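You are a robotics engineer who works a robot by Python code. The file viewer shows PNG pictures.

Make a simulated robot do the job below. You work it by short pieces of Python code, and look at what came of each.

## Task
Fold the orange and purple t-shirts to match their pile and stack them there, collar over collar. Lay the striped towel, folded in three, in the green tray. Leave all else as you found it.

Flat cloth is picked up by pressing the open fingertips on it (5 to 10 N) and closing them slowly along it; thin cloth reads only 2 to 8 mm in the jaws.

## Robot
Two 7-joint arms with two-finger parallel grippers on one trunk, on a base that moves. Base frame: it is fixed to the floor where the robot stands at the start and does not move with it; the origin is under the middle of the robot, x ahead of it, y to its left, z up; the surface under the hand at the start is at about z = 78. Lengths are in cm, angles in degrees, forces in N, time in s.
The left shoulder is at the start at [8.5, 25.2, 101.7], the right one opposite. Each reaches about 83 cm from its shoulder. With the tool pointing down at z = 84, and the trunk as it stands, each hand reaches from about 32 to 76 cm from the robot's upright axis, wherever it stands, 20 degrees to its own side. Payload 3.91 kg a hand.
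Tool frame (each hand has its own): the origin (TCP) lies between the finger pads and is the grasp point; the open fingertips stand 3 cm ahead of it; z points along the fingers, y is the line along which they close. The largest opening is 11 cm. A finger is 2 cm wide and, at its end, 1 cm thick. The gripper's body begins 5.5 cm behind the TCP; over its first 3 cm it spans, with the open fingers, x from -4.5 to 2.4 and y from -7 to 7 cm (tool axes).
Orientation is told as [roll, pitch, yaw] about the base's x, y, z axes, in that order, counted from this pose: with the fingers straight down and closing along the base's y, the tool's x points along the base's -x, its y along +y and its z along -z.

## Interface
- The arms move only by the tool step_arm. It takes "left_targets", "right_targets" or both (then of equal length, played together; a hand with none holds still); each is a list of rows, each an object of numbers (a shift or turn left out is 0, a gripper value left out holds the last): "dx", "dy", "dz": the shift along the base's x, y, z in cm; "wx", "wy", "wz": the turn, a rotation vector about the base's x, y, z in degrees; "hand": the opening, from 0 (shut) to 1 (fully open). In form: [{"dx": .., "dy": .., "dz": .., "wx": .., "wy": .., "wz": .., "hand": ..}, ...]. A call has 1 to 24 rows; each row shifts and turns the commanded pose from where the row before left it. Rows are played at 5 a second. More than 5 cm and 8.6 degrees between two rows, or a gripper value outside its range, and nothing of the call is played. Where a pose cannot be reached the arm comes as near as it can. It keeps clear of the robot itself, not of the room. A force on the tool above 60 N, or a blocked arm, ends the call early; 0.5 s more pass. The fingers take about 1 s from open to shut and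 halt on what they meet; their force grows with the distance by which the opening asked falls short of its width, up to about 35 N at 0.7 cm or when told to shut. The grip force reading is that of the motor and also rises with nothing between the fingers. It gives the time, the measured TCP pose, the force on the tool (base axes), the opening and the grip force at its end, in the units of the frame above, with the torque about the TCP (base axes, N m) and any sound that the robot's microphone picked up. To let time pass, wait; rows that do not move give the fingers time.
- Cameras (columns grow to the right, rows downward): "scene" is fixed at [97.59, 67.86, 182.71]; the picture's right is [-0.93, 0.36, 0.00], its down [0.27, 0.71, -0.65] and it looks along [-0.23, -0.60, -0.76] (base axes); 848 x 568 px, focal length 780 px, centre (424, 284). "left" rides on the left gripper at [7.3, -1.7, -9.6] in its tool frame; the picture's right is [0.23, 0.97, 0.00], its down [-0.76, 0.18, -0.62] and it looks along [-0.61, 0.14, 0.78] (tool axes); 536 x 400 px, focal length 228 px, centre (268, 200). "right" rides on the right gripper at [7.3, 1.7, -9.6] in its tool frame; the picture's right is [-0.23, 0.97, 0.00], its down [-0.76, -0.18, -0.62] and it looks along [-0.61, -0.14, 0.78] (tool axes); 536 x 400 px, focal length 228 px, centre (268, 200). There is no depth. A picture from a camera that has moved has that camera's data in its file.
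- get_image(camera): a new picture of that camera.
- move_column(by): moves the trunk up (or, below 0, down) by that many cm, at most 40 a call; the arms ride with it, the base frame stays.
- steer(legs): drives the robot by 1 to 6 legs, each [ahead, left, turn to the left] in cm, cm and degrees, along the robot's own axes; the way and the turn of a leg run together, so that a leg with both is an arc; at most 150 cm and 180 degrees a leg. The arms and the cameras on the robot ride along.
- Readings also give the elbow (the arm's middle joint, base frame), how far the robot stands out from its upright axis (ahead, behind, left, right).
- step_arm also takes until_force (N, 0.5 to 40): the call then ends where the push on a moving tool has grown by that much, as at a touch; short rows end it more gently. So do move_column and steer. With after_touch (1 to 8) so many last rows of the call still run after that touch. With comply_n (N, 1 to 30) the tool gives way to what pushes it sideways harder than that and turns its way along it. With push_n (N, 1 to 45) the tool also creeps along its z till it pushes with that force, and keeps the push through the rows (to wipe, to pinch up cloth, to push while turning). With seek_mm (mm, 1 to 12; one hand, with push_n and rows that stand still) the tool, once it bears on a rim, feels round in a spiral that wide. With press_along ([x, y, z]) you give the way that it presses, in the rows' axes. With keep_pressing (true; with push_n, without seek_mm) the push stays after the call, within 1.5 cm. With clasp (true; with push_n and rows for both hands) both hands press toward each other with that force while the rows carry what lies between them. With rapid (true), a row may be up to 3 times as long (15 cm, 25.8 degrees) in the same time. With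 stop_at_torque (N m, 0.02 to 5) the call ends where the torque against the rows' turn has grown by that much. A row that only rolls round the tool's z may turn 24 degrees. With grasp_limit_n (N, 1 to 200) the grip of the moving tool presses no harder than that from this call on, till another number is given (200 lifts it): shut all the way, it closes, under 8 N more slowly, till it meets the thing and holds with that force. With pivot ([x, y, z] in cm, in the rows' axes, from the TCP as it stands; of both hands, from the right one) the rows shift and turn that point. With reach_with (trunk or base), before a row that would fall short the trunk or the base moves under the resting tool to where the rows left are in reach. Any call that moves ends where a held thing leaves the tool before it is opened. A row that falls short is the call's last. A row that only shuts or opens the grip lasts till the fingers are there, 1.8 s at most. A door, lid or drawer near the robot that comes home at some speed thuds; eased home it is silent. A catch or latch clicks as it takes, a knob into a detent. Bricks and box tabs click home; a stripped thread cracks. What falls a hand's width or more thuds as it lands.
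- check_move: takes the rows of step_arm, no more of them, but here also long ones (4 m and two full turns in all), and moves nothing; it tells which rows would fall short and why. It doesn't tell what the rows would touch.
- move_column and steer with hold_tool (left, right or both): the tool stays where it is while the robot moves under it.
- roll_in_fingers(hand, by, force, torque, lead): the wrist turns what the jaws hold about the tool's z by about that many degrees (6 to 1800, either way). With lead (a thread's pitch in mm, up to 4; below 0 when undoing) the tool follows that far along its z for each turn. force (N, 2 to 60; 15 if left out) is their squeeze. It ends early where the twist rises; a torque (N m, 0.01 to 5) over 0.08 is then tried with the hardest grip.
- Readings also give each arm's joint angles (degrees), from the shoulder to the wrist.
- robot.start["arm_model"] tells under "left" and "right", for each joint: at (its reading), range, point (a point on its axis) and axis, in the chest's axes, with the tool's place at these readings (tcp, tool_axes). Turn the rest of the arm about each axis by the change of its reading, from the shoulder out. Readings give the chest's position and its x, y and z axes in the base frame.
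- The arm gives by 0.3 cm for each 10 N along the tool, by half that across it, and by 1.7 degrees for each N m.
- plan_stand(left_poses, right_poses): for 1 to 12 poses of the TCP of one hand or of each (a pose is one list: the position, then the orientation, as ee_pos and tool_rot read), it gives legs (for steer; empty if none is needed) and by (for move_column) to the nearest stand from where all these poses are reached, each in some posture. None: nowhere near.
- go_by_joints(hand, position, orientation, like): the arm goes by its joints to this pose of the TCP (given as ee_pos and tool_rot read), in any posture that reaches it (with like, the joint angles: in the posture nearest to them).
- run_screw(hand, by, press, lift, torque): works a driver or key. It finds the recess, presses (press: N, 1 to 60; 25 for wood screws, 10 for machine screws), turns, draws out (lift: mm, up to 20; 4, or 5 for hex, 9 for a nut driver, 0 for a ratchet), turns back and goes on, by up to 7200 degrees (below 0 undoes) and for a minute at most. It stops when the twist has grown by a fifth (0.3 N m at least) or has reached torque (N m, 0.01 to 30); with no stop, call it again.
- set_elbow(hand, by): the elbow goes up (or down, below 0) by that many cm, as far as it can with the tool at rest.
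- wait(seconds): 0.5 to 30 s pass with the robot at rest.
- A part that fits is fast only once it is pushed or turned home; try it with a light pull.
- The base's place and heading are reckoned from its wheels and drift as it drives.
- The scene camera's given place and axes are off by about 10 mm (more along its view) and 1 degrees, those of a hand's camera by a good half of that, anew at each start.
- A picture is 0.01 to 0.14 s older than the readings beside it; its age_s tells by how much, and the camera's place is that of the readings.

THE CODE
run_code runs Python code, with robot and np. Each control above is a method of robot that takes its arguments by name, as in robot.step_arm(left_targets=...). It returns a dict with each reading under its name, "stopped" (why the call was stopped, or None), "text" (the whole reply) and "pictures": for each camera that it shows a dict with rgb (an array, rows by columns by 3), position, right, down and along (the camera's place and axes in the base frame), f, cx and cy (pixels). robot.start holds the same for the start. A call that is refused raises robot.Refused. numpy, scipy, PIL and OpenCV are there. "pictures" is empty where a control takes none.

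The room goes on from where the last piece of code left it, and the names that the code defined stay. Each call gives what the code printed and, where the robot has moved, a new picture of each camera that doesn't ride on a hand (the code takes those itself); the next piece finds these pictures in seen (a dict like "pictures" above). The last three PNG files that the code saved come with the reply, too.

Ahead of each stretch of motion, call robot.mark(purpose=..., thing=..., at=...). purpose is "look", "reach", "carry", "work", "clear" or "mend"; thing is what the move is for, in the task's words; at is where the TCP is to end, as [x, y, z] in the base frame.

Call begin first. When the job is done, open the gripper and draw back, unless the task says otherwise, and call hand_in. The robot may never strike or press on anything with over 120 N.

Request:
begin()

```text
The code runs in /workdir/runs/start0.
t: 0.0
left_ee_pos: [40.46, 14.23, 97.61]
left_tool_rot: [0.1, -0.1, -0.1]
left_force: [0.0, 0.0, 0.0]
left_wrist_torque: [0.0, 0.0, 0.0]
left_gripper_width: 11.0
left_grasp_force: 0.1
left_joint angles: [143.9, 39.3, -83.3, 120.7, -67.6, 98.3, -96.3]
left_elbow: [34.51, 44.0, 111.11]
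right_ee_pos: [39.49, -17.84, 96.89]
right_tool_rot: [0.3, -0.4, 0.1]
right_force: [0.0, 0.0, 0.0]
right_wrist_torque: [0.0, 0.0, 0.0]
right_gripper_width: 11.0
right_grasp_force: 0.1
right_joint angles: [144.9, 46.7, -84.8, 125.4, -67.4, 97.5, -99.3]
right_elbow: [31.8, -47.38, 110.52]
trunk travel left (down, up): [-27.7, 23.8]
robot x, y, heading: [0.03, -0.16, -0.0]
stands out: [45.0, 32.0, 51.0, 54.0]
chest position: [6.79, 0.02, 102.82]
chest axes: [[0.8209, 0.0, -0.571], [0.0, 1.0, 0.0], [0.571, 0.0, 0.8209]]
at 0 s; pictures: scene
```

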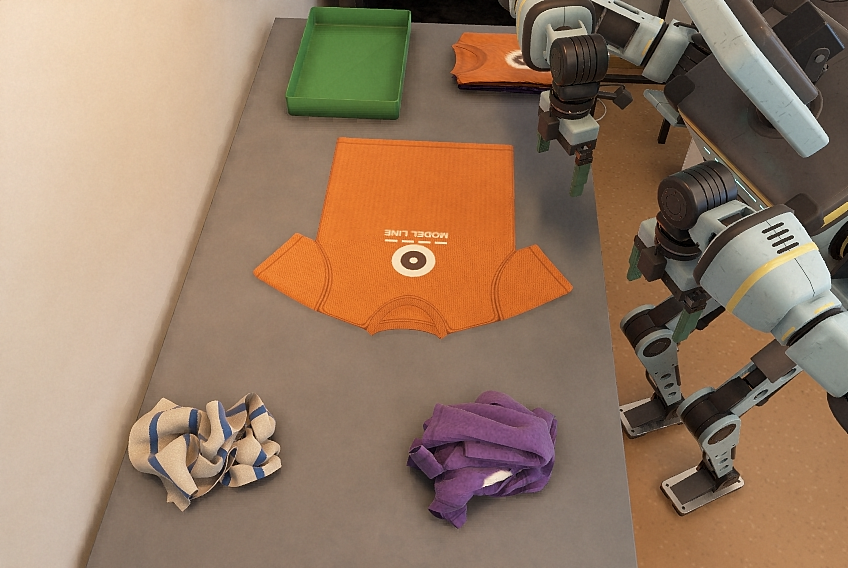

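```python
from PIL import Image
import cv2, json
print({k:(v if k not in('pictures','arm_model','text') else '...') for k,v in robot.start.items()})
print(robot.start['arm_model'])
P={}
for c in ['scene','left','right']:
    r=robot.get_image(camera=c)
    p=r['pictures'][c]; P[c]=p
    print(c,{k:v for k,v in p.items() if k!='rgb'})
Image.fromarray(P['scene']['rgb']).resize((1696,1136),Image.LANCZOS).save('scene0.png')
Image.fromarray(P['left']['rgb']).resize((1072,800),Image.LANCZOS).save('left0.png')
Image.fromarray(P['right']['rgb']).resize((1072,800),Image.LANCZOS).save('right0.png')
```

```text
{'stopped': None, 'text': '...', 't': 0.0, 'left_ee_pos': [40.46, 14.23, 97.61], 'left_tool_rot': [0.1, -0.1, -0.1], 'left_force': [0.0, 0.0, 0.0], 'left_wrist_torque': [0.0, 0.0, 0.0], 'left_gripper_width': 11.0, 'left_grasp_force': 0.1, 'left_joint angles': [143.9, 39.3, -83.3, 120.7, -67.6, 98.3, -96.3], 'left_elbow': [34.51, 44.0, 111.11], 'right_ee_pos': [39.49, -17.84, 96.89], 'right_tool_rot': [0.3, -0.4, 0.1], 'right_force': [0.0, 0.0, 0.0], 'right_wrist_torque': [0.0, 0.0, 0.0], 'right_gripper_width': 11.0, 'right_grasp_force': 0.1, 'right_joint angles': [144.9, 46.7, -84.8, 125.4, -67.4, 97.5, -99.3], 'right_elbow': [31.8, -47.38, 110.52], 'trunk travel left (down, up)': [-27.7, 23.8], 'robot x, y, heading': [0.03, -0.16, -0.0], 'stands out': [45.0, 32.0, 51.0, 54.0], 'chest position': [6.79, 0.02, 102.82], 'chest axes': [[0.8209, 0.0, -0.571], [0.0, 1.0, 0.0], [0.571, 0.0, 0.8209]], 'pictures': '...', 'arm_model': '...'}
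{'left': {'at': [143.94, 39.3, -83.26, 120.65, -67.59, 98.29, -96.27], 'range': [[-66.0, 170.0], [-23.0, 147.0], [-147.0, 147.0], [2.0, 144.0], [-164.0, 164.0], [-115.0, 115.0], [-172.0, 172.0]], 'point': [[2.0, 18.2, 0.0], [2.0, 25.2, 0.0], [6.55, 31.52, 6.25], [17.98, 43.97, 22.55], [19.63, 34.76, 26.8], [19.72, 14.2, 30.51], [22.88, 14.21, 26.01]], 'axis': [[0.0, -1.0, 0.0], [-0.8084, 0.0, 0.5886], [-0.4555, -0.6333, -0.6257], [0.8466, -0.0908, -0.5245], [-0.0046, 0.9841, -0.1778], [0.8148, 0.1068, 0.5699], [-0.5731, -0.0012, 0.8195]], 'slides': [False, False, False, False, False, False, False], 'tcp': [30.61, 14.22, 14.94], 'tool_axes': [[-0.8195, 0.0024, -0.5731], [0.0013, 1.0, 0.0024], [0.5731, 0.0012, -0.8195]]}, 'right': {'at': [144.95, 46.74, -84.78, 125.37, -67.4, 97.45, -99.3], 'range': [[-66.0, 170.0], [-23.0, 147.0], [-147.0, 147.0], [2.0, 144.0], [-164.0, 164.0], [-115.0, 115.0], [-172.0, 172.0]], 'point': [[2.0, -18.2, 0.0], [2.0, -25.2, 0.0], [5.93, -32.47, 5.6], [16.13, -47.39, 20.61], [18.18, -38.37, 25.09], [19.25, -17.94, 29.31], [22.42, -17.91, 24.81]], 'axis': [[0.0, -1.0, 0.0], [0.8186, 0.0, -0.5743], [0.3936, -0.7282, 0.561], [-0.8533, -0.0623, 0.5177], [0.0511, 0.9781, 0.2019], [-0.807, 0.1595, -0.5686], [0.5768, 0.0059, -0.8169]], 'slides': [False, False, False, False, False, False, False], 'tcp': [30.21, -17.83, 13.78], 'tool_axes': [[-0.8169, -0.002, -0.5768], [-0.0051, 1.0, 0.0037], [0.5768, 0.0059, -0.8169]]}}
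scene {'position': array([ 97.59,  67.86, 182.71]), 'right': array([-0.9329,  0.36  ,  0.    ]), 'down': array([ 0.2742,  0.7106, -0.6479]), 'along': array([-0.2333, -0.6045, -0.7617]), 'f': 780.3, 'cx': 424.0, 'cy': 284.0, 'age_s': 0.101}
left {'position': array([ 33.12,  12.67, 107.08]), 'right': array([-0.2231,  0.9748,  0.0014]), 'down': array([0.7618, 0.1734, 0.6242]), 'along': array([ 0.6082,  0.1404, -0.7813]), 'f': 227.9, 'cx': 268.0, 'cy': 200.0, 'age_s': 0.125}
right {'position': array([ 32.11, -16.22, 106.39]), 'right': array([0.2269, 0.9739, 0.0073]), 'down': array([ 0.7586, -0.1814,  0.6259]), 'along': array([ 0.6108, -0.1364, -0.7799]), 'f': 227.9, 'cx': 268.0, 'cy': 200.0, 'age_s': 0.121}
at 0 s; pictures: scene0.png, left0.png, right0.png
```

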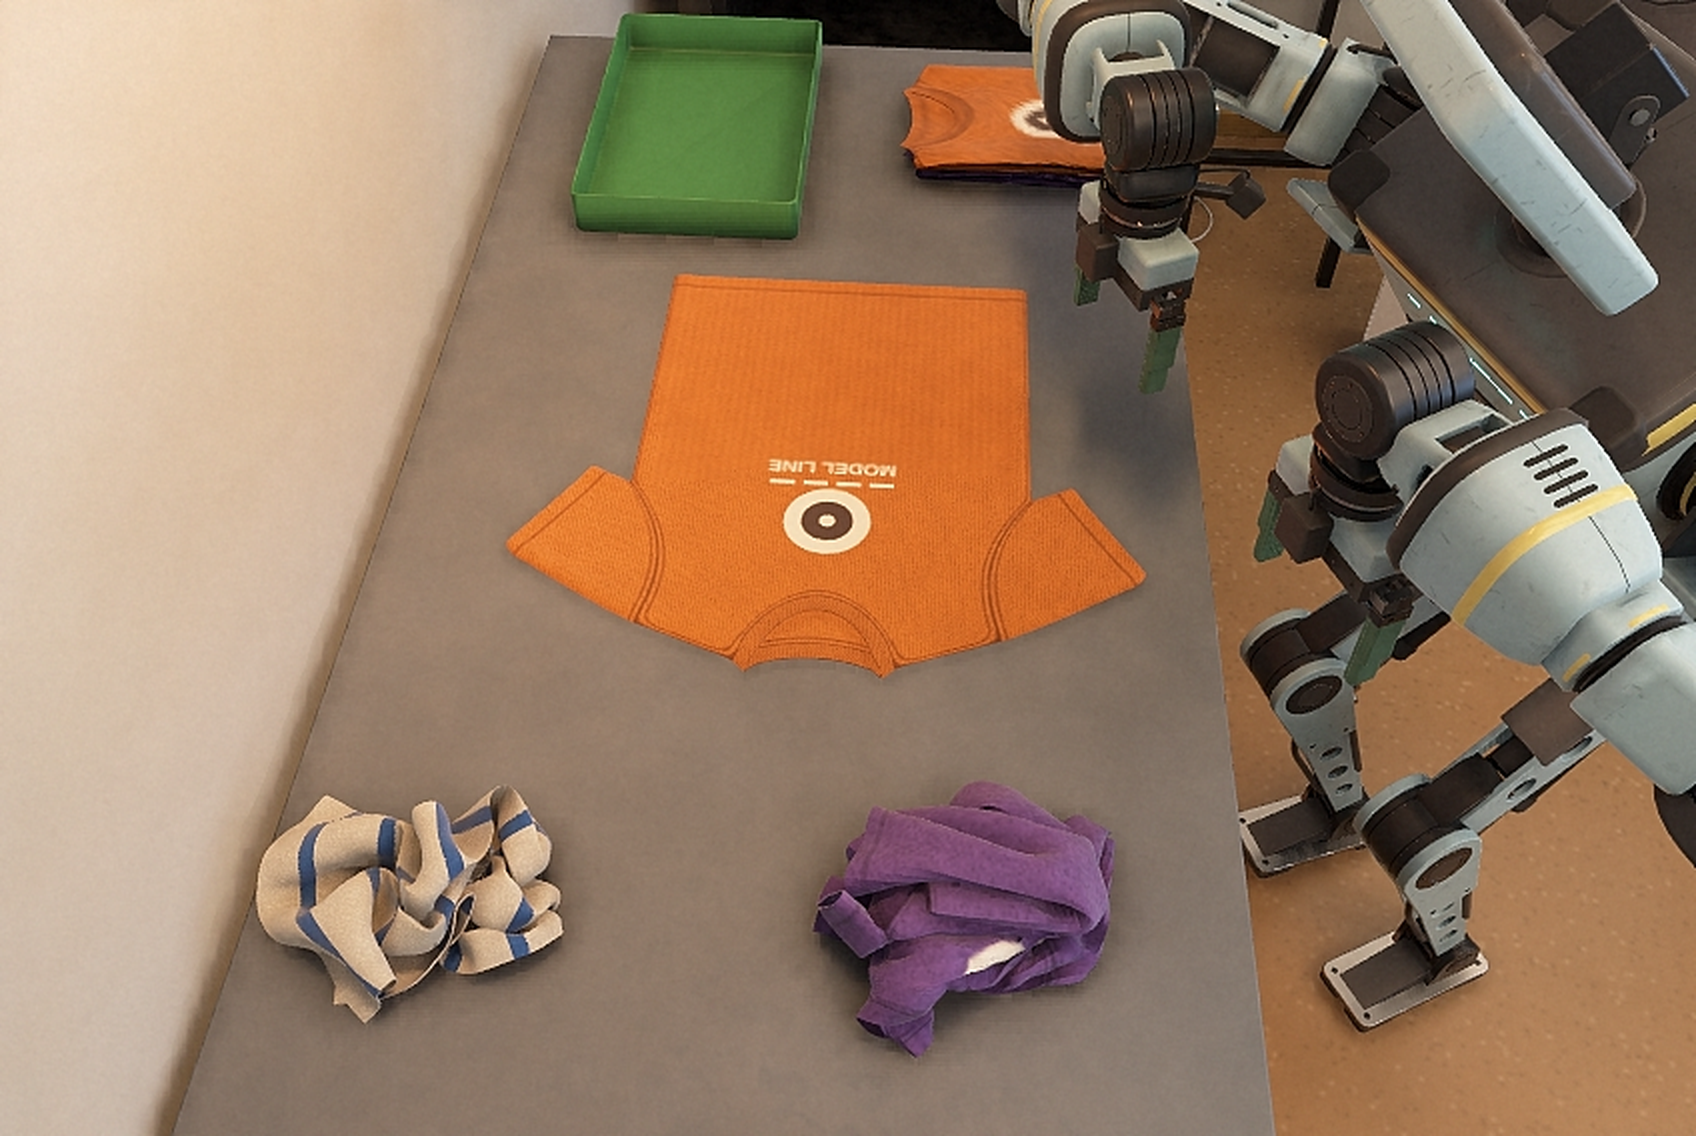

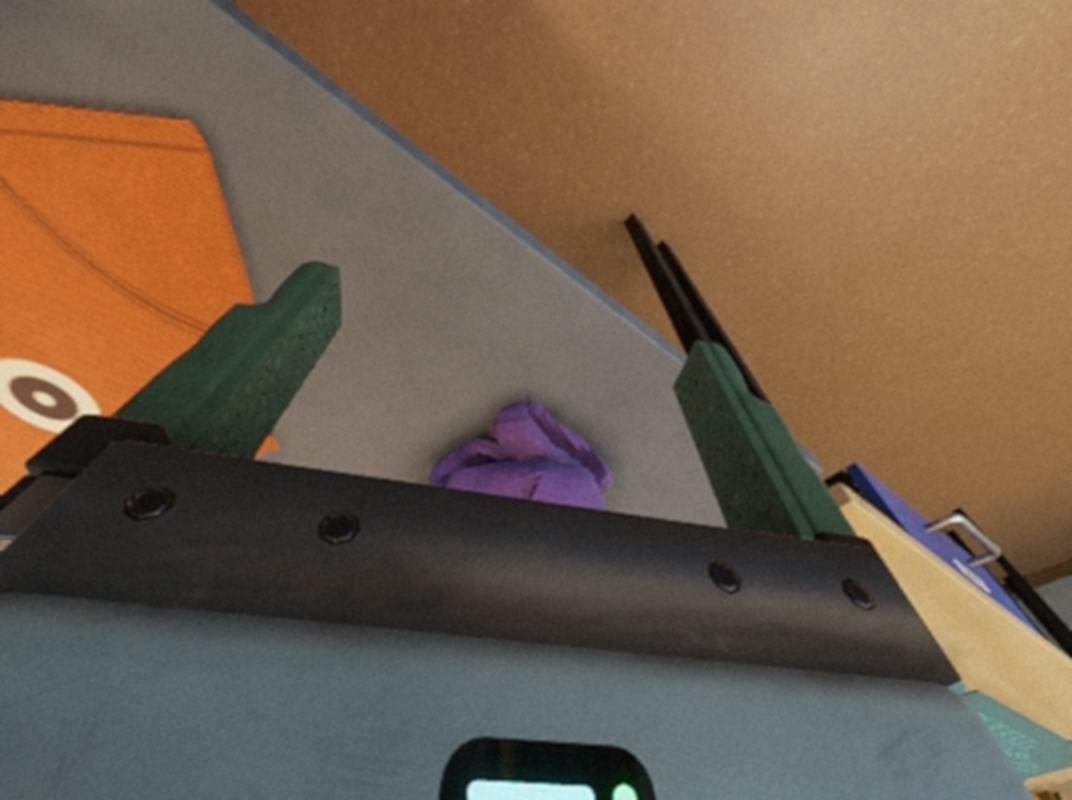

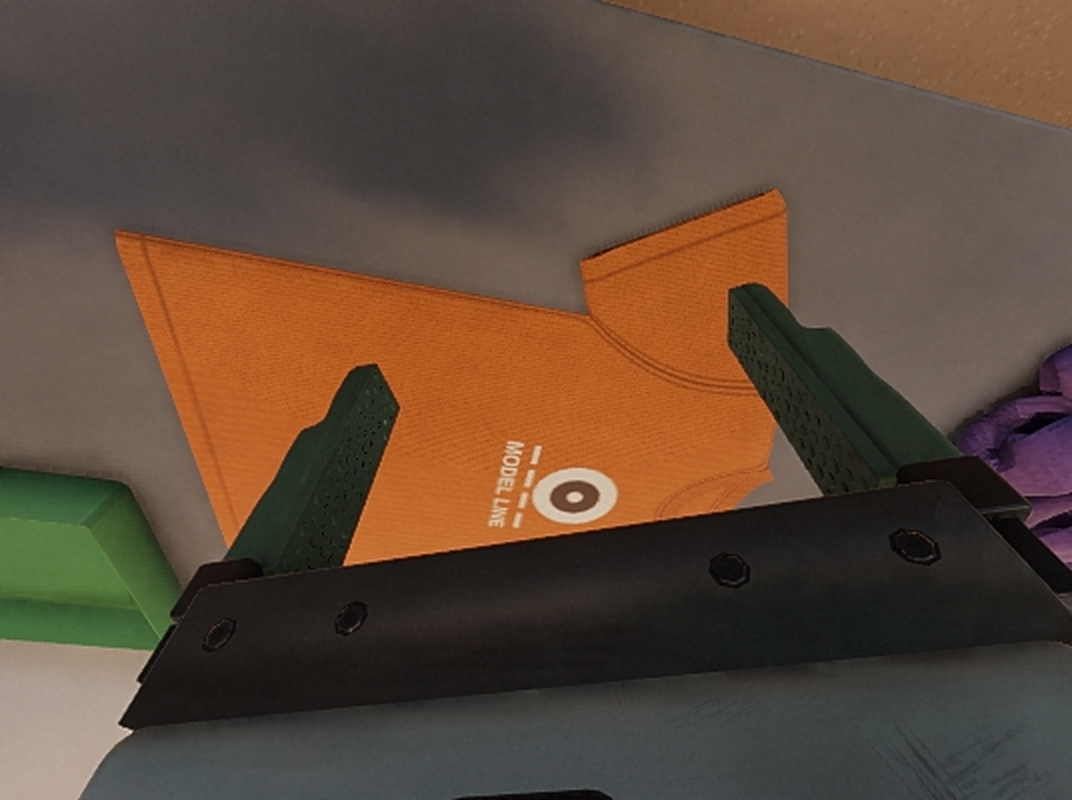

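```python
def ray(p,u,v):
    d=np.array(p['along'])+np.array(p['right'])*(u-p['cx'])/p['f']+np.array(p['down'])*(v-p['cy'])/p['f']
    return np.array(p['position'],float),d
def bp(p,u,v,z=78.0):
    o,d=ray(p,u,v); t=(z-o[2])/d[2]; return o+t*d
def proj(p,X):
    X=np.asarray(X,float); d=X-np.array(p['position'])
    zc=d@np.array(p['along'])
    return np.stack([p['cx']+p['f']*(d@np.array(p['right']))/zc, p['cy']+p['f']*(d@np.array(p['down']))/zc],-1)
S=P['scene']
for n,(u,v) in dict(tabFarL=(275,18),tabNearL=(87,567),tabNearR=(637,567),tabR2=(594,176),tabR3=(612,340),tabfar2=(515,26),
   hemL=(338.5,137.5),hemR=(513,145.5),pitL=(316.5,240),pitR=(515,250),slvL1=(297,233),slvL2=(253,272),slvR1=(537,244.5),slvR2=(573.5,289),colL=(371.5,335),colR=(443,339),shL=(318,311),shR=(501,320),
   trayNL=(289,115),trayNR=(398,119),pile1=(459,88),pile2=(463,33),pilec1=(451,46),pilec2=(451,73),purple=(485,455),towel=(205,450)).items():
    print(n,bp(S,u,v).round(1))
```

```text
tabFarL [  68.8 -109.4   78. ]
tabNearL [125.9  15.1  78. ]
tabNearR [56.8 41.8 78. ]
tabR2 [ 23.7 -29.4  78. ]
tabR3 [40.8  7.4 78. ]
tabfar2 [ 14.8 -84.7  78. ]
hemL [ 67.7 -59.3  78. ]
hemR [ 34.7 -43.8  78. ]
pitL [ 80.2 -32.4  78. ]
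pitR [ 47.  -16.9  78. ]
slvL1 [ 83.1 -35.4  78. ]
slvL2 [ 93.  -28.9  78. ]
slvR1 [ 42.7 -16.7  78. ]
slvR2 [41.5 -4.7 78. ]
colL [77.7 -8.  78. ]
colR [66.9 -2.9 78. ]
shL [ 84.6 -16.1  78. ]
shR [56.2 -3.1 78. ]
trayNL [ 75.5 -70.4  78. ]
trayNR [ 54.  -60.7  78. ]
pile1 [ 37.4 -66.2  78. ]
pile2 [ 27.9 -86.4  78. ]
pilec1 [ 32.8 -82.3  78. ]
pilec2 [ 36.9 -72.1  78. ]
purple [69.1 19.1 78. ]
towel [107.7   3.3  78. ]
at 0 s; pictures: none, as the robot has not moved
```

```python
from PIL import ImageDraw
TH=np.radians(-24.9)
U=np.array([np.cos(TH),np.sin(TH),0]); V=np.array([-np.sin(TH),np.cos(TH),0]); Z=np.array([0,0,1.])
def T2B(u,v=None,z=None):
    if v is None: u,v,z=u
    return u*U+v*V+z*Z
def B2T(X):
    X=np.asarray(X,float); return np.array([X@U,X@V,X[2]])
def ortho(p,u0=25,u1=115,v0=-85,v1=75,s=10,z=78.0,grid=10,name=None):
    # picture: up = +u (away from robot), left = +v
    W=int((v1-v0)*s); H=int((u1-u0)*s)
    vv=v1-(np.arange(W)+.5)/s; uu=u1-(np.arange(H)+.5)/s
    X=uu[:,None,None]*U+vv[None,:,None]*V+z*Z
    q=proj(p,X).astype(np.float32)
    behind=((X-np.array(p['position']))@np.array(p['along']))<=1
    q[behind]=-100
    im=cv2.remap(np.ascontiguousarray(p['rgb']),q[...,0]-0.5+0.5,q[...,1]-0.5+0.5,cv2.INTER_CUBIC)
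    I=Image.fromarray(im); d=ImageDraw.Draw(I,'RGBA')
    if grid:
        for v in range(int(np.ceil(v0/grid))*grid,int(v1)+1,grid):
            x=(v1-v)*s; d.line([(x,0),(x,H)],fill=(255,255,255,60)); d.text((x+2,2),str(v),fill=(255,255,0,255))
        for u in range(int(np.ceil(u0/grid))*grid,int(u1)+1,grid):
            y=(u1-u)*s; d.line([(0,y),(W,y)],fill=(255,255,255,60)); d.text((2,y+2),str(u),fill=(0,255,255,255))
    if name: I.save(name)
    return I
ortho(S,name='o0.png')
def crop(p,x0,y0,x1,y1,k,name):
    Image.fromarray(p['rgb'][y0:y1,x0:x1]).resize(((x1-x0)*k,(y1-y0)*k),Image.LANCZOS).save(name)
crop(S,430,10,630,120,7,'c1.png')
ortho(P['right'],name='o1.png')
```

```text
at 0 s; pictures: o0.png, c1.png, o1.png
```

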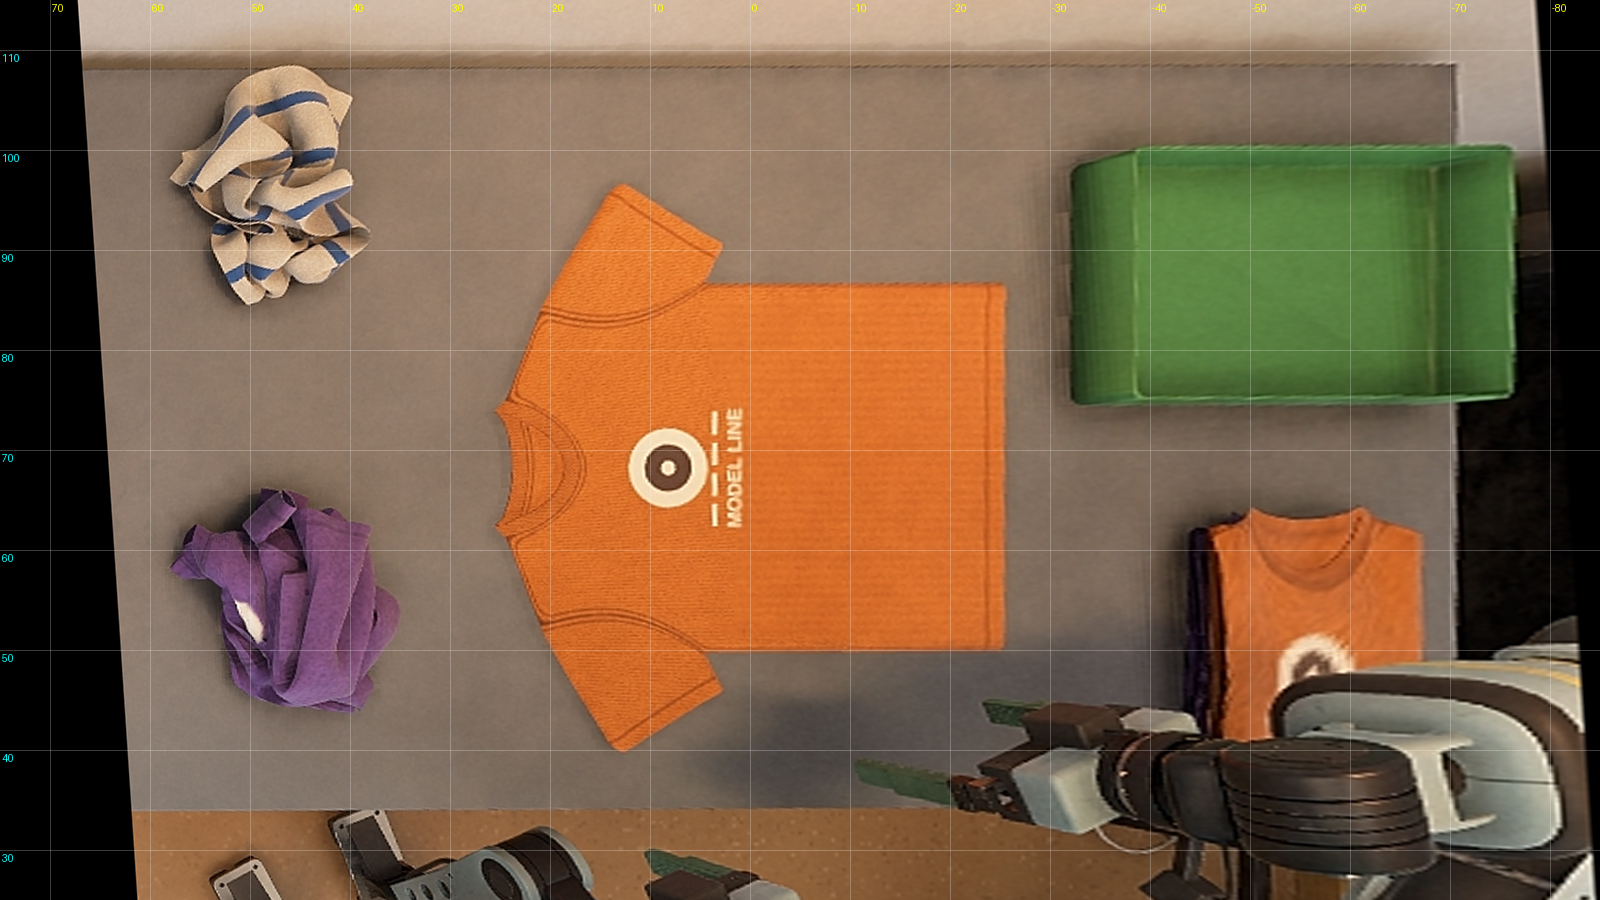

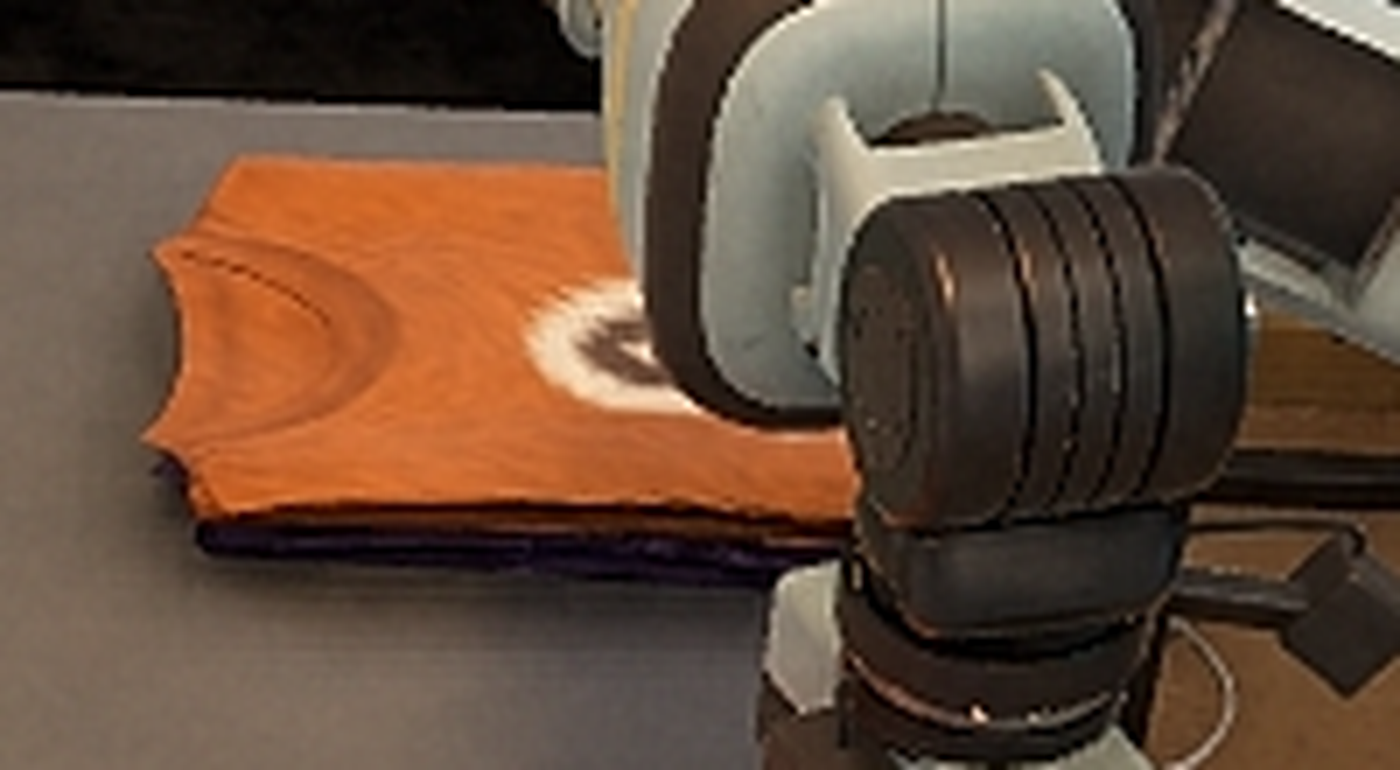

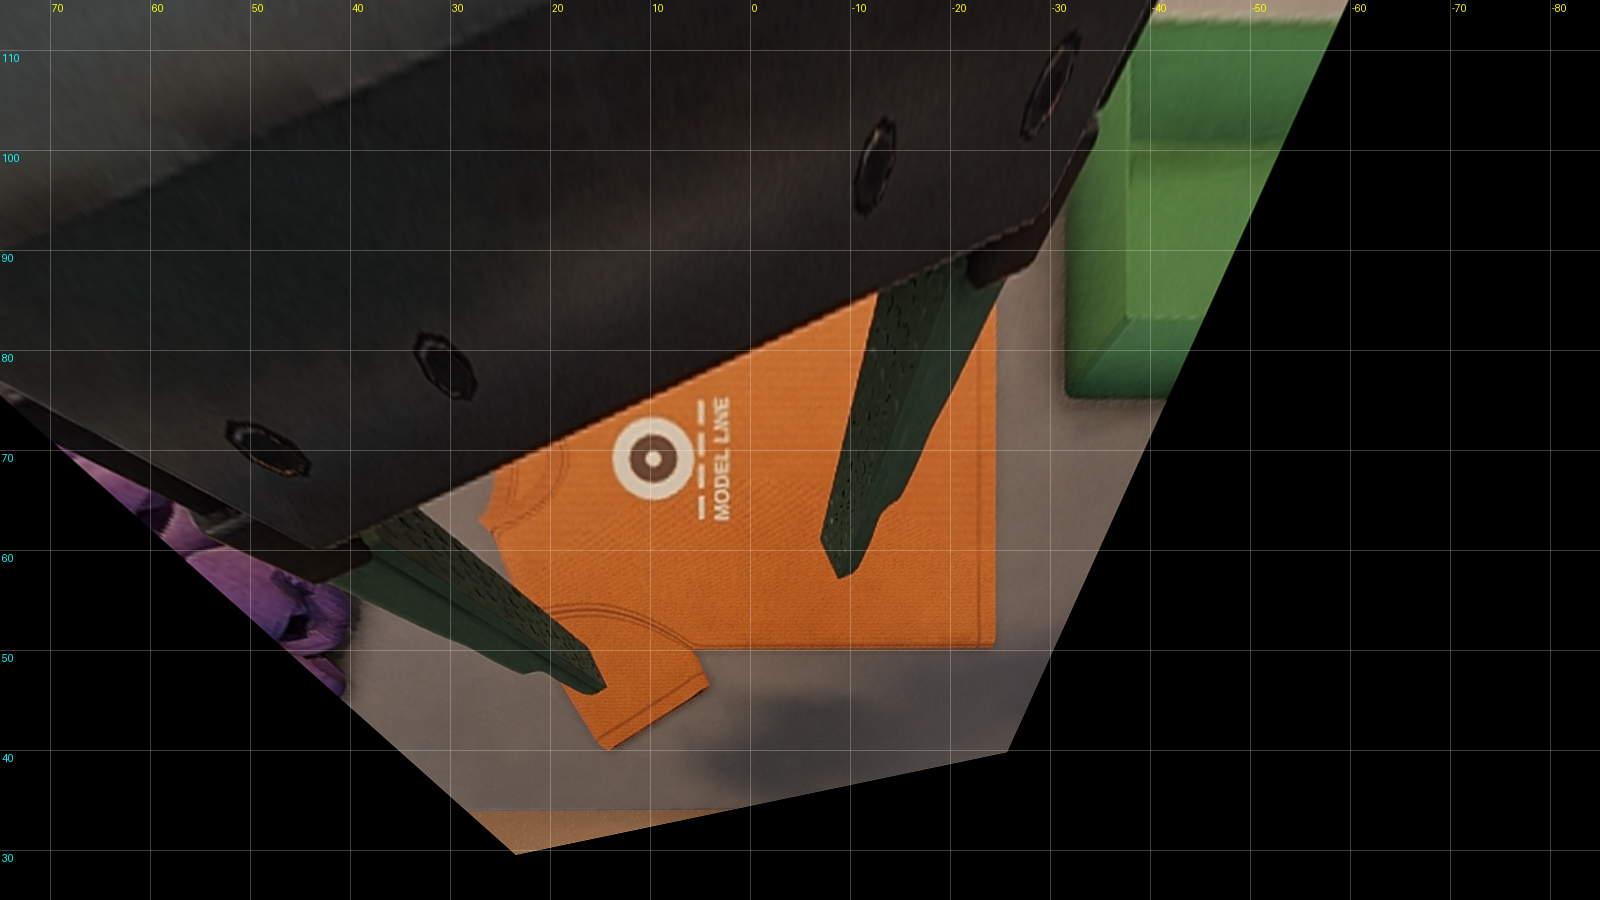

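```python
for n,(u,v,z) in dict(lf1=(661,485,2),lf2=(682,514,2),lf3=(744,482,2),rf1=(620,408,2),rf2=(632,436,2)).items():
    print(n,bp(S,u,v,z).round(1),B2T(bp(S,u,v,z)).round(1))
crop(S,590,0,848,540,3,'c1.png')
crop(S,390,375,580,540,7,'c2.png')
crop(S,110,375,300,525,7,'c3.png')
def pose(u,v,z,yaw=0,pitch=0):
    return list(T2B(u,v,z))+[0,pitch,yaw-24.9]
for uu in (70,80,86,92,98):
    try:
        r=robot.plan_stand(left_poses=[pose(uu,18,81)],right_poses=[pose(uu,-22,81)])
        print(uu,r if not isinstance(r,dict) else {k:v for k,v in r.items() if k in('legs','by','text')})
    except Exception as e: print(e)
```

```text
lf1 [10.8  7.1  2. ] [ 6.8 11.   2. ]
lf2 [10.2 15.5  2. ] [ 2.7 18.3  2. ]
lf3 [-9.  13.9  2. ] [-14.    8.8   2. ]
rf1 [  9. -16.   2.] [ 14.9 -10.7   2. ]
rf2 [10.4 -7.5  2. ] [12.5 -2.4  2. ]
70 {'text': 'legs: [[15.0, -7.5, 0.0], [0.0, 0.0, -15.0]]\nby: 0.0', 'legs': [[15.0, -7.5, 0.0], [0.0, 0.0, -15.0]], 'by': 0.0}
80 {'text': 'legs: [[22.5, -7.5, 0.0], [0.0, 0.0, -30.0]]\nby: 0.0', 'legs': [[22.5, -7.5, 0.0], [0.0, 0.0, -30.0]], 'by': 0.0}
86 {'text': 'legs: [[30.0, -7.5, 0.0], [0.0, 0.0, -30.0]]\nby: 10.0', 'legs': [[30.0, -7.5, 0.0], [0.0, 0.0, -30.0]], 'by': 10.0}
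92 {'text': 'legs: [[30.0, -7.5, 0.0], [0.0, 0.0, -30.0]]\nby: 10.0', 'legs': [[30.0, -7.5, 0.0], [0.0, 0.0, -30.0]], 'by': 10.0}
98 {'text': 'legs: None\nby: None', 'legs': None, 'by': None}
at 0 s; pictures: scene, c1.png, c2.png, c3.png
```

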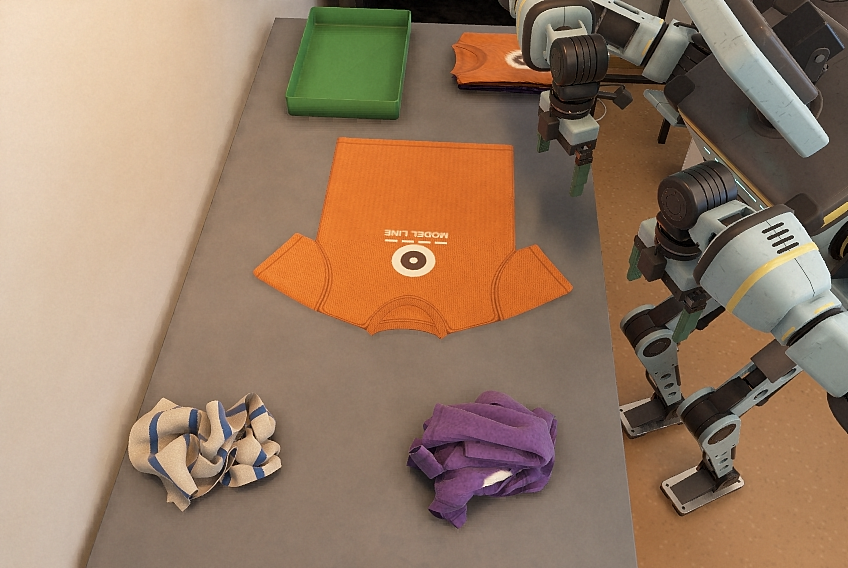

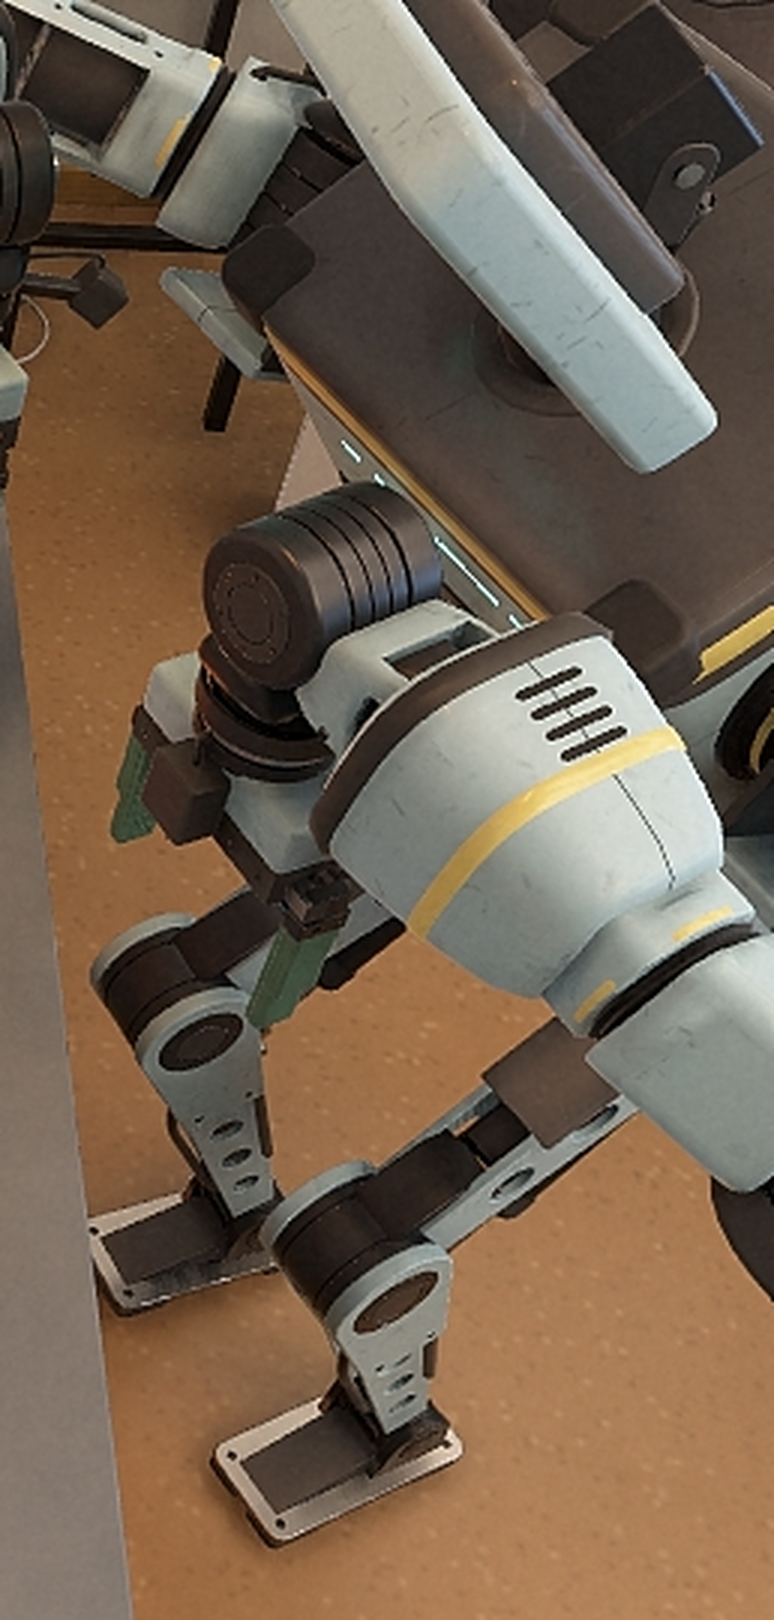

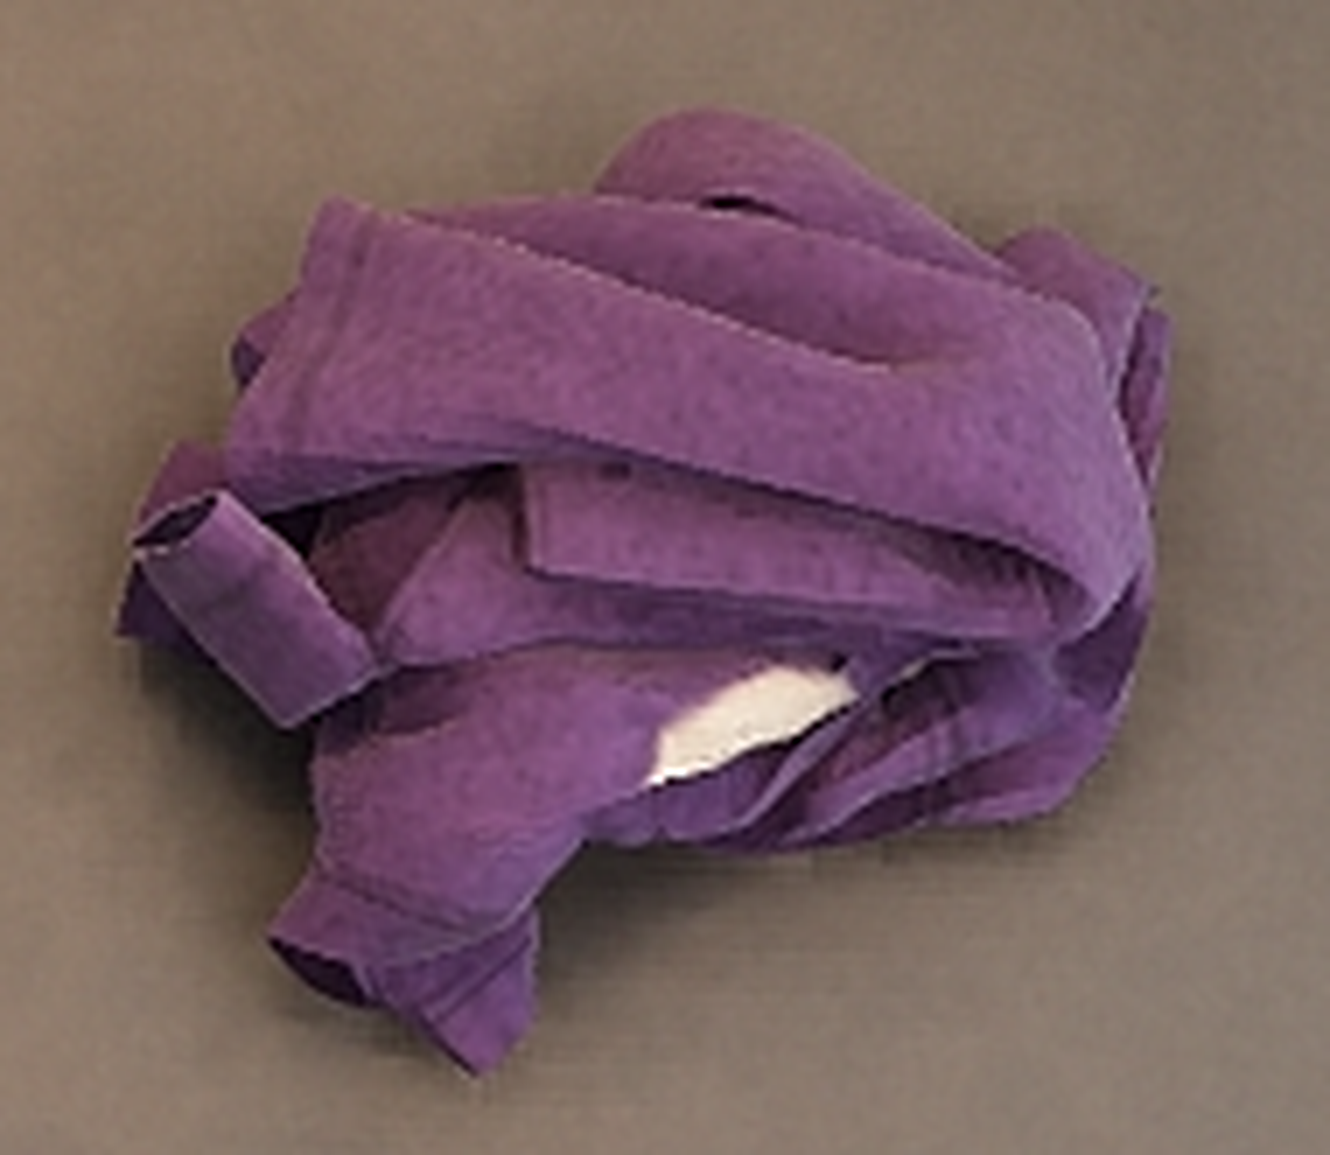

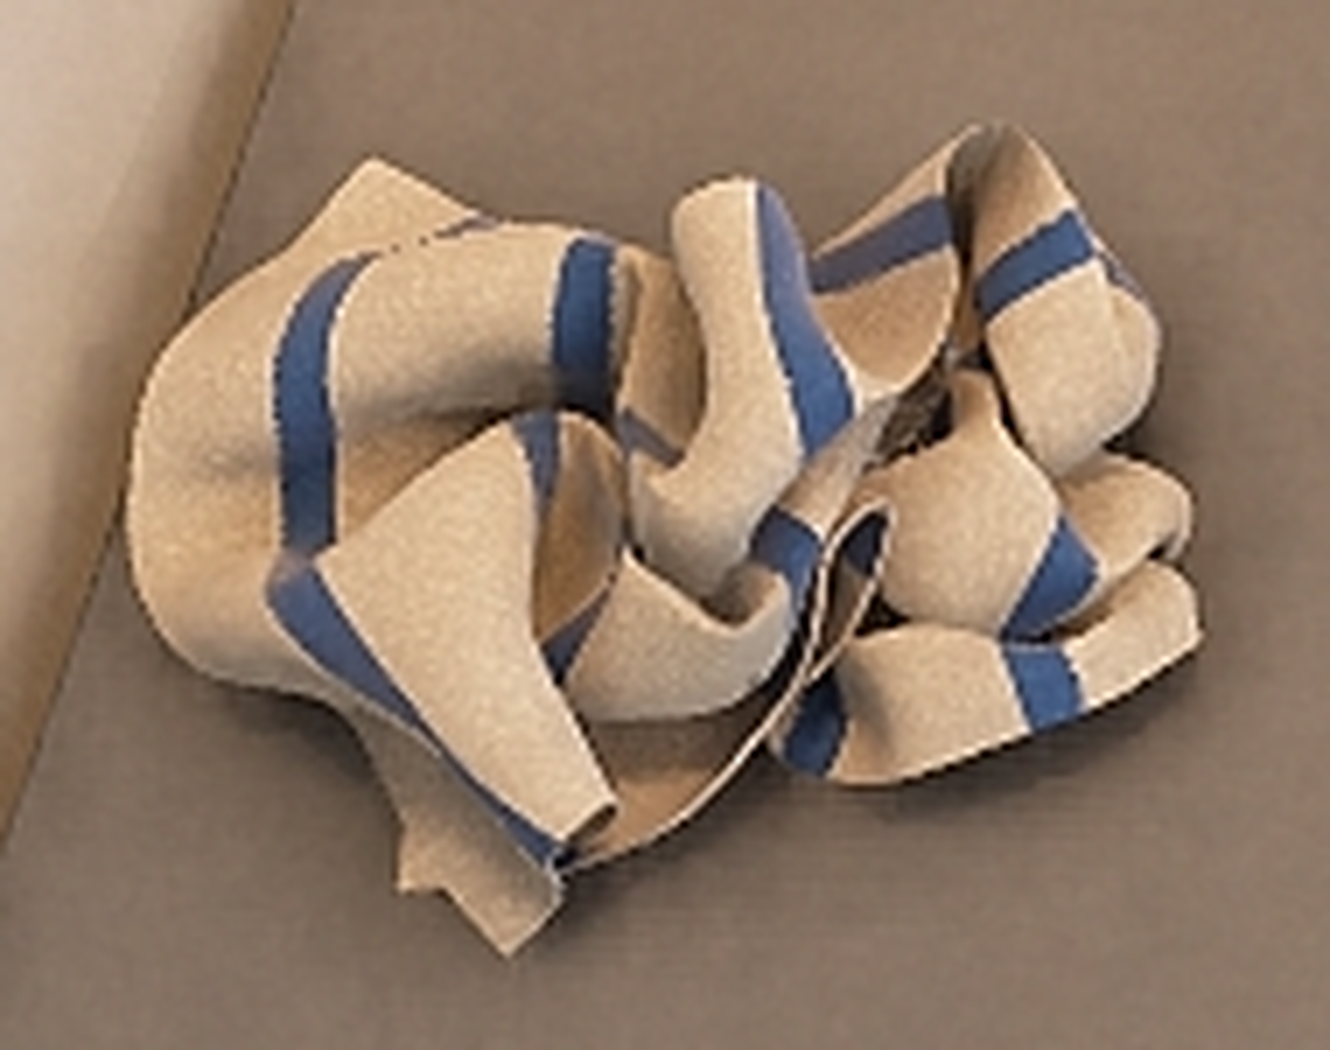

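```python
from scipy.spatial.transform import Rotation as Rot, Slerp
from scipy.optimize import least_squares
AM=robot.start['arm_model']
R0=np.diag([-1.,1,-1])
def rpy2R(r): return Rot.from_euler('xyz',r,degrees=True).as_matrix()@R0
def R2rpy(R): return Rot.from_matrix(R@R0.T).as_euler('xyz',degrees=True)
def rv(a,deg): 
    a=np.asarray(a,float); return Rot.from_rotvec(a/np.linalg.norm(a)*np.radians(deg)).as_matrix()
def _rod(a,t):
    K=np.array([[0,-a[2],a[1]],[a[2],0,-a[0]],[-a[1],a[0],0]]); return np.eye(3)+np.sin(t)*K+(1-np.cos(t))*K@K
_M={h:dict(at=np.array(AM[h]['at']),pt=np.array(AM[h]['point']),ax=np.array(AM[h]['axis'])/np.linalg.norm(AM[h]['axis'],axis=1)[:,None],tcp=np.array(AM[h]['tcp']),Rt=np.array(AM[h]['tool_axes']).T,rng=np.array(AM[h]['range'])) for h in('left','right')}
def fk(h,q,chest):
    m=_M[h]; R=np.eye(3); t=np.zeros(3); pts=[]
    for i in range(7):
        pts.append(R@m['pt'][i]+t)
        Ri=_rod(m['ax'][i],np.radians(q[i]-m['at'][i])); ti=m['pt'][i]-Ri@m['pt'][i]
        t=R@ti+t; R=R@Ri
    cp,cR=chest
    return cR@(R@m['tcp']+t)+cp, cR@R@m['Rt'], np.array(pts)@cR.T+cp
def chest_of(r): return (np.array(r['chest position']),np.array(r['chest axes']).T)
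ch0=chest_of(robot.start)
for h in('left','right'):
    p,R,pts=fk(h,_M[h]['at'],ch0); print(p.round(1),R2rpy(R).round(1),pts.round(1).tolist())
def chest_at(u,v,head=0,ch=ch0):
    Rz=rv(Z,np.degrees(TH)+head); return (Rz@(ch[0]*[1,0,1])+T2B(u,v,0),Rz@ch[1])
def ik(h,p,R,chest,q0=None,w=0.01):
    m=_M[h]; q0=m['at'] if q0 is None else np.array(q0,float)
    lo,hi=m['rng'][:,0]+2,m['rng'][:,1]-2
    def f(q):
        pp,RR,_=fk(h,q,chest)
        return np.r_[pp-p,Rot.from_matrix(RR@R.T).as_rotvec()*30,w*(q-q0)]
    s=least_squares(f,np.clip(q0,lo+.01,hi-.01),bounds=(lo,hi),max_nfev=60)
    e=f(s.x); return s.x,np.linalg.norm(e[:3]),np.degrees(np.linalg.norm(e[3:6])/30)
RT=rv(Z,np.degrees(TH))
def ori(yaw=0,tilt=0,tdir=0):
    """yaw in table frame (0: closing along v, camera toward -u). fingers lean by tilt toward table heading tdir (0=+u, 90=+v)"""
    R=RT@rv(Z,yaw)@R0
    if tilt:
        d=np.cos(np.radians(tdir))*U+np.sin(np.radians(tdir))*V
        R=rv(np.cross(-Z,d),tilt)@R
    return R
ch=chest_at(0,0)
for yaw in(0,-90,90):
  print('left, yaw',yaw)
  for v in(40,20,0,-20):
    s=''
    for u in range(15,86,5):
        q,e,er=ik('left',T2B(u,v,81),ori(yaw),ch); s+=' %3d'%u if e<.3 and er<1 else '   .'
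    print('%4d'%v,s)
```

```text
[40.4 14.2 97.6] [ 0.1 -0.1 -0.1] [[8.4, 18.2, 101.7], [8.4, 25.2, 101.7], [15.7, 31.5, 104.2], [34.4, 44.0, 111.1], [38.2, 34.8, 113.6], [40.4, 14.2, 116.6], [40.4, 14.2, 111.1]]
[ 39.5 -17.8  96.9] [ 0.3 -0.4  0.1] [[8.4, -18.2, 101.7], [8.4, -25.2, 101.7], [14.9, -32.4, 104.0], [31.8, -47.4, 110.5], [36.0, -38.3, 113.0], [39.3, -17.9, 115.9], [39.4, -17.9, 110.4]]
left, yaw 0
  40    .   .   .  30  35  40  45  50  55  60  65   .   .   .   .
  20    .   .   .   .  35  40  45  50  55  60  65  70   .   .   .
   0    .  20  25  30  35  40  45  50  55  60  65   .   .   .   .
 -20    .   .   .   .  35  40  45   .   .   .   .   .   .   .   .
left, yaw -90
  40    .   .   .   .   .   .   .   .   .   .   .   .   .   .   .
  20    .   .   .   .   .   .   .   .   .   .   .   .   .   .   .
   0    .  20  25  30  35   .   .   .   .   .   .   .   .   .   .
 -20    .   .   .   .  35   .   .   .   .   .   .   .   .   .   .
left, yaw 90
  40    .   .   .  30  35  40  45  50  55  60  65  70   .   .   .
  20    .   .   .   .  35  40  45  50  55  60  65  70   .   .   .
   0    .  20  25  30  35  40  45  50  55  60  65   .   .   .   .
 -20    .   .   .   .  35  40  45   .   .   .   .   .   .   .   .
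at 0 s; pictures: none, as the robot has not moved
```

```python
ST={'r':robot.start}
def upd(r):
    if isinstance(r,dict) and 'left_ee_pos' in r: ST['r']=r
    return r
def tcp(h): return np.array(ST['r'][h+'_ee_pos'],float)
def rot(h): return rpy2R(ST['r'][h+'_tool_rot'])
def show(r=None):
    r=r or ST['r']
    b=r['robot x, y, heading']; 
    print('t',r['t'],'stopped',r.get('stopped'),'base T',B2T([b[0],b[1],0])[:2].round(1),'head',round(b[2]-np.degrees(TH),1),'chest',r['chest position'])
    for h in('left','right'):
        print(' ',h,'T',B2T(r[h+'_ee_pos']).round(2),'rpy',r[h+'_tool_rot'],'F',B2T(r[h+'_force']).round(1),'w',r[h+'_gripper_width'],'g',r[h+'_grasp_force'],'q',r[h+'_joint angles'])
def drive_leg(u,v,head=0):
    b=ST['r']['robot x, y, heading']; tgt=T2B(u,v,0); d=tgt-np.array([b[0],b[1],0])
    dth=np.degrees(TH)+head-b[2]; a=np.radians(dth)/2
    l=rv(Z,-(b[2]+dth/2))@d/(np.sin(a)/a if abs(a)>1e-6 else 1)
    return [float(l[0]),float(l[1]),float(dth)]
def snap(c):
    r=robot.get_image(camera=c); p=r['pictures'][c]; P[c]=p; LOG.append((c,p,ST['r'])); return p
LOG=[(c,P[c],robot.start) for c in P]
leg=drive_leg(13,-1); print(leg)
robot.mark(purpose='reach',thing='orange t-shirt',at=[float(x) for x in T2B(78,21,81)])
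r=upd(robot.steer(legs=[leg])); print(r['text']); show()
S=snap('scene'); snap('left'); snap('right')
ortho(S,name='o0.png')
Image.fromarray(np.hstack([P['left']['rgb'],P['right']['rgb']])).resize((1608,600),Image.LANCZOS).save('h.png')
```

```text
[12.513161582919855, -3.658071786474788, -24.9]
t: 1.8
left_ee_pos: [54.06, -10.13, 97.64]
left_tool_rot: [0.1, -0.2, -24.8]
left_force: [-0.1, -0.2, -0.3]
left_wrist_torque: [0.04, -0.02, -0.01]
left_gripper_width: 11.0
left_grasp_force: 0.1
left_joint angles: [144.0, 39.3, -83.3, 120.6, -67.6, 98.3, -96.3]
left_elbow: [61.0, 19.4, 111.1]
right_ee_pos: [39.81, -38.85, 96.92]
right_tool_rot: [0.4, -0.4, -24.5]
right_force: [-0.7, 0.3, -0.3]
right_wrist_torque: [-0.04, -0.09, -0.01]
right_gripper_width: 11.0
right_grasp_force: 0.0
right_joint angles: [144.9, 46.7, -84.8, 125.4, -67.4, 97.4, -99.3]
right_elbow: [20.6, -62.59, 110.49]
trunk travel left (down, up): [-27.7, 23.8]
robot x, y, heading: [11.68, -6.75, -24.7]
stands out: [45.0, 32.0, 51.0, 54.0]
chest position: [17.53, -9.05, 102.83]
chest axes: [[0.7466, -0.3423, -0.5704], [0.4166, 0.9091, -0.0002], [0.5187, -0.2375, 0.8213]]
t 1.8 stopped None base T [13.4 -1.2] head 0.2 chest [17.53, -9.05, 102.83]
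  left T [53.3  13.57 97.64] rpy [0.1, -0.2, -24.8] F [-0.  -0.2 -0.3] w 11.0 g 0.1 q [144.0, 39.3, -83.3, 120.6, -67.6, 98.3, -96.3]
  right T [ 52.47 -18.48  96.92] rpy [0.4, -0.4, -24.5] F [-0.8 -0.  -0.3] w 11.0 g 0.0 q [144.9, 46.7, -84.8, 125.4, -67.4, 97.4, -99.3]
at 2 s; pictures: scene, o0.png, h.png
```

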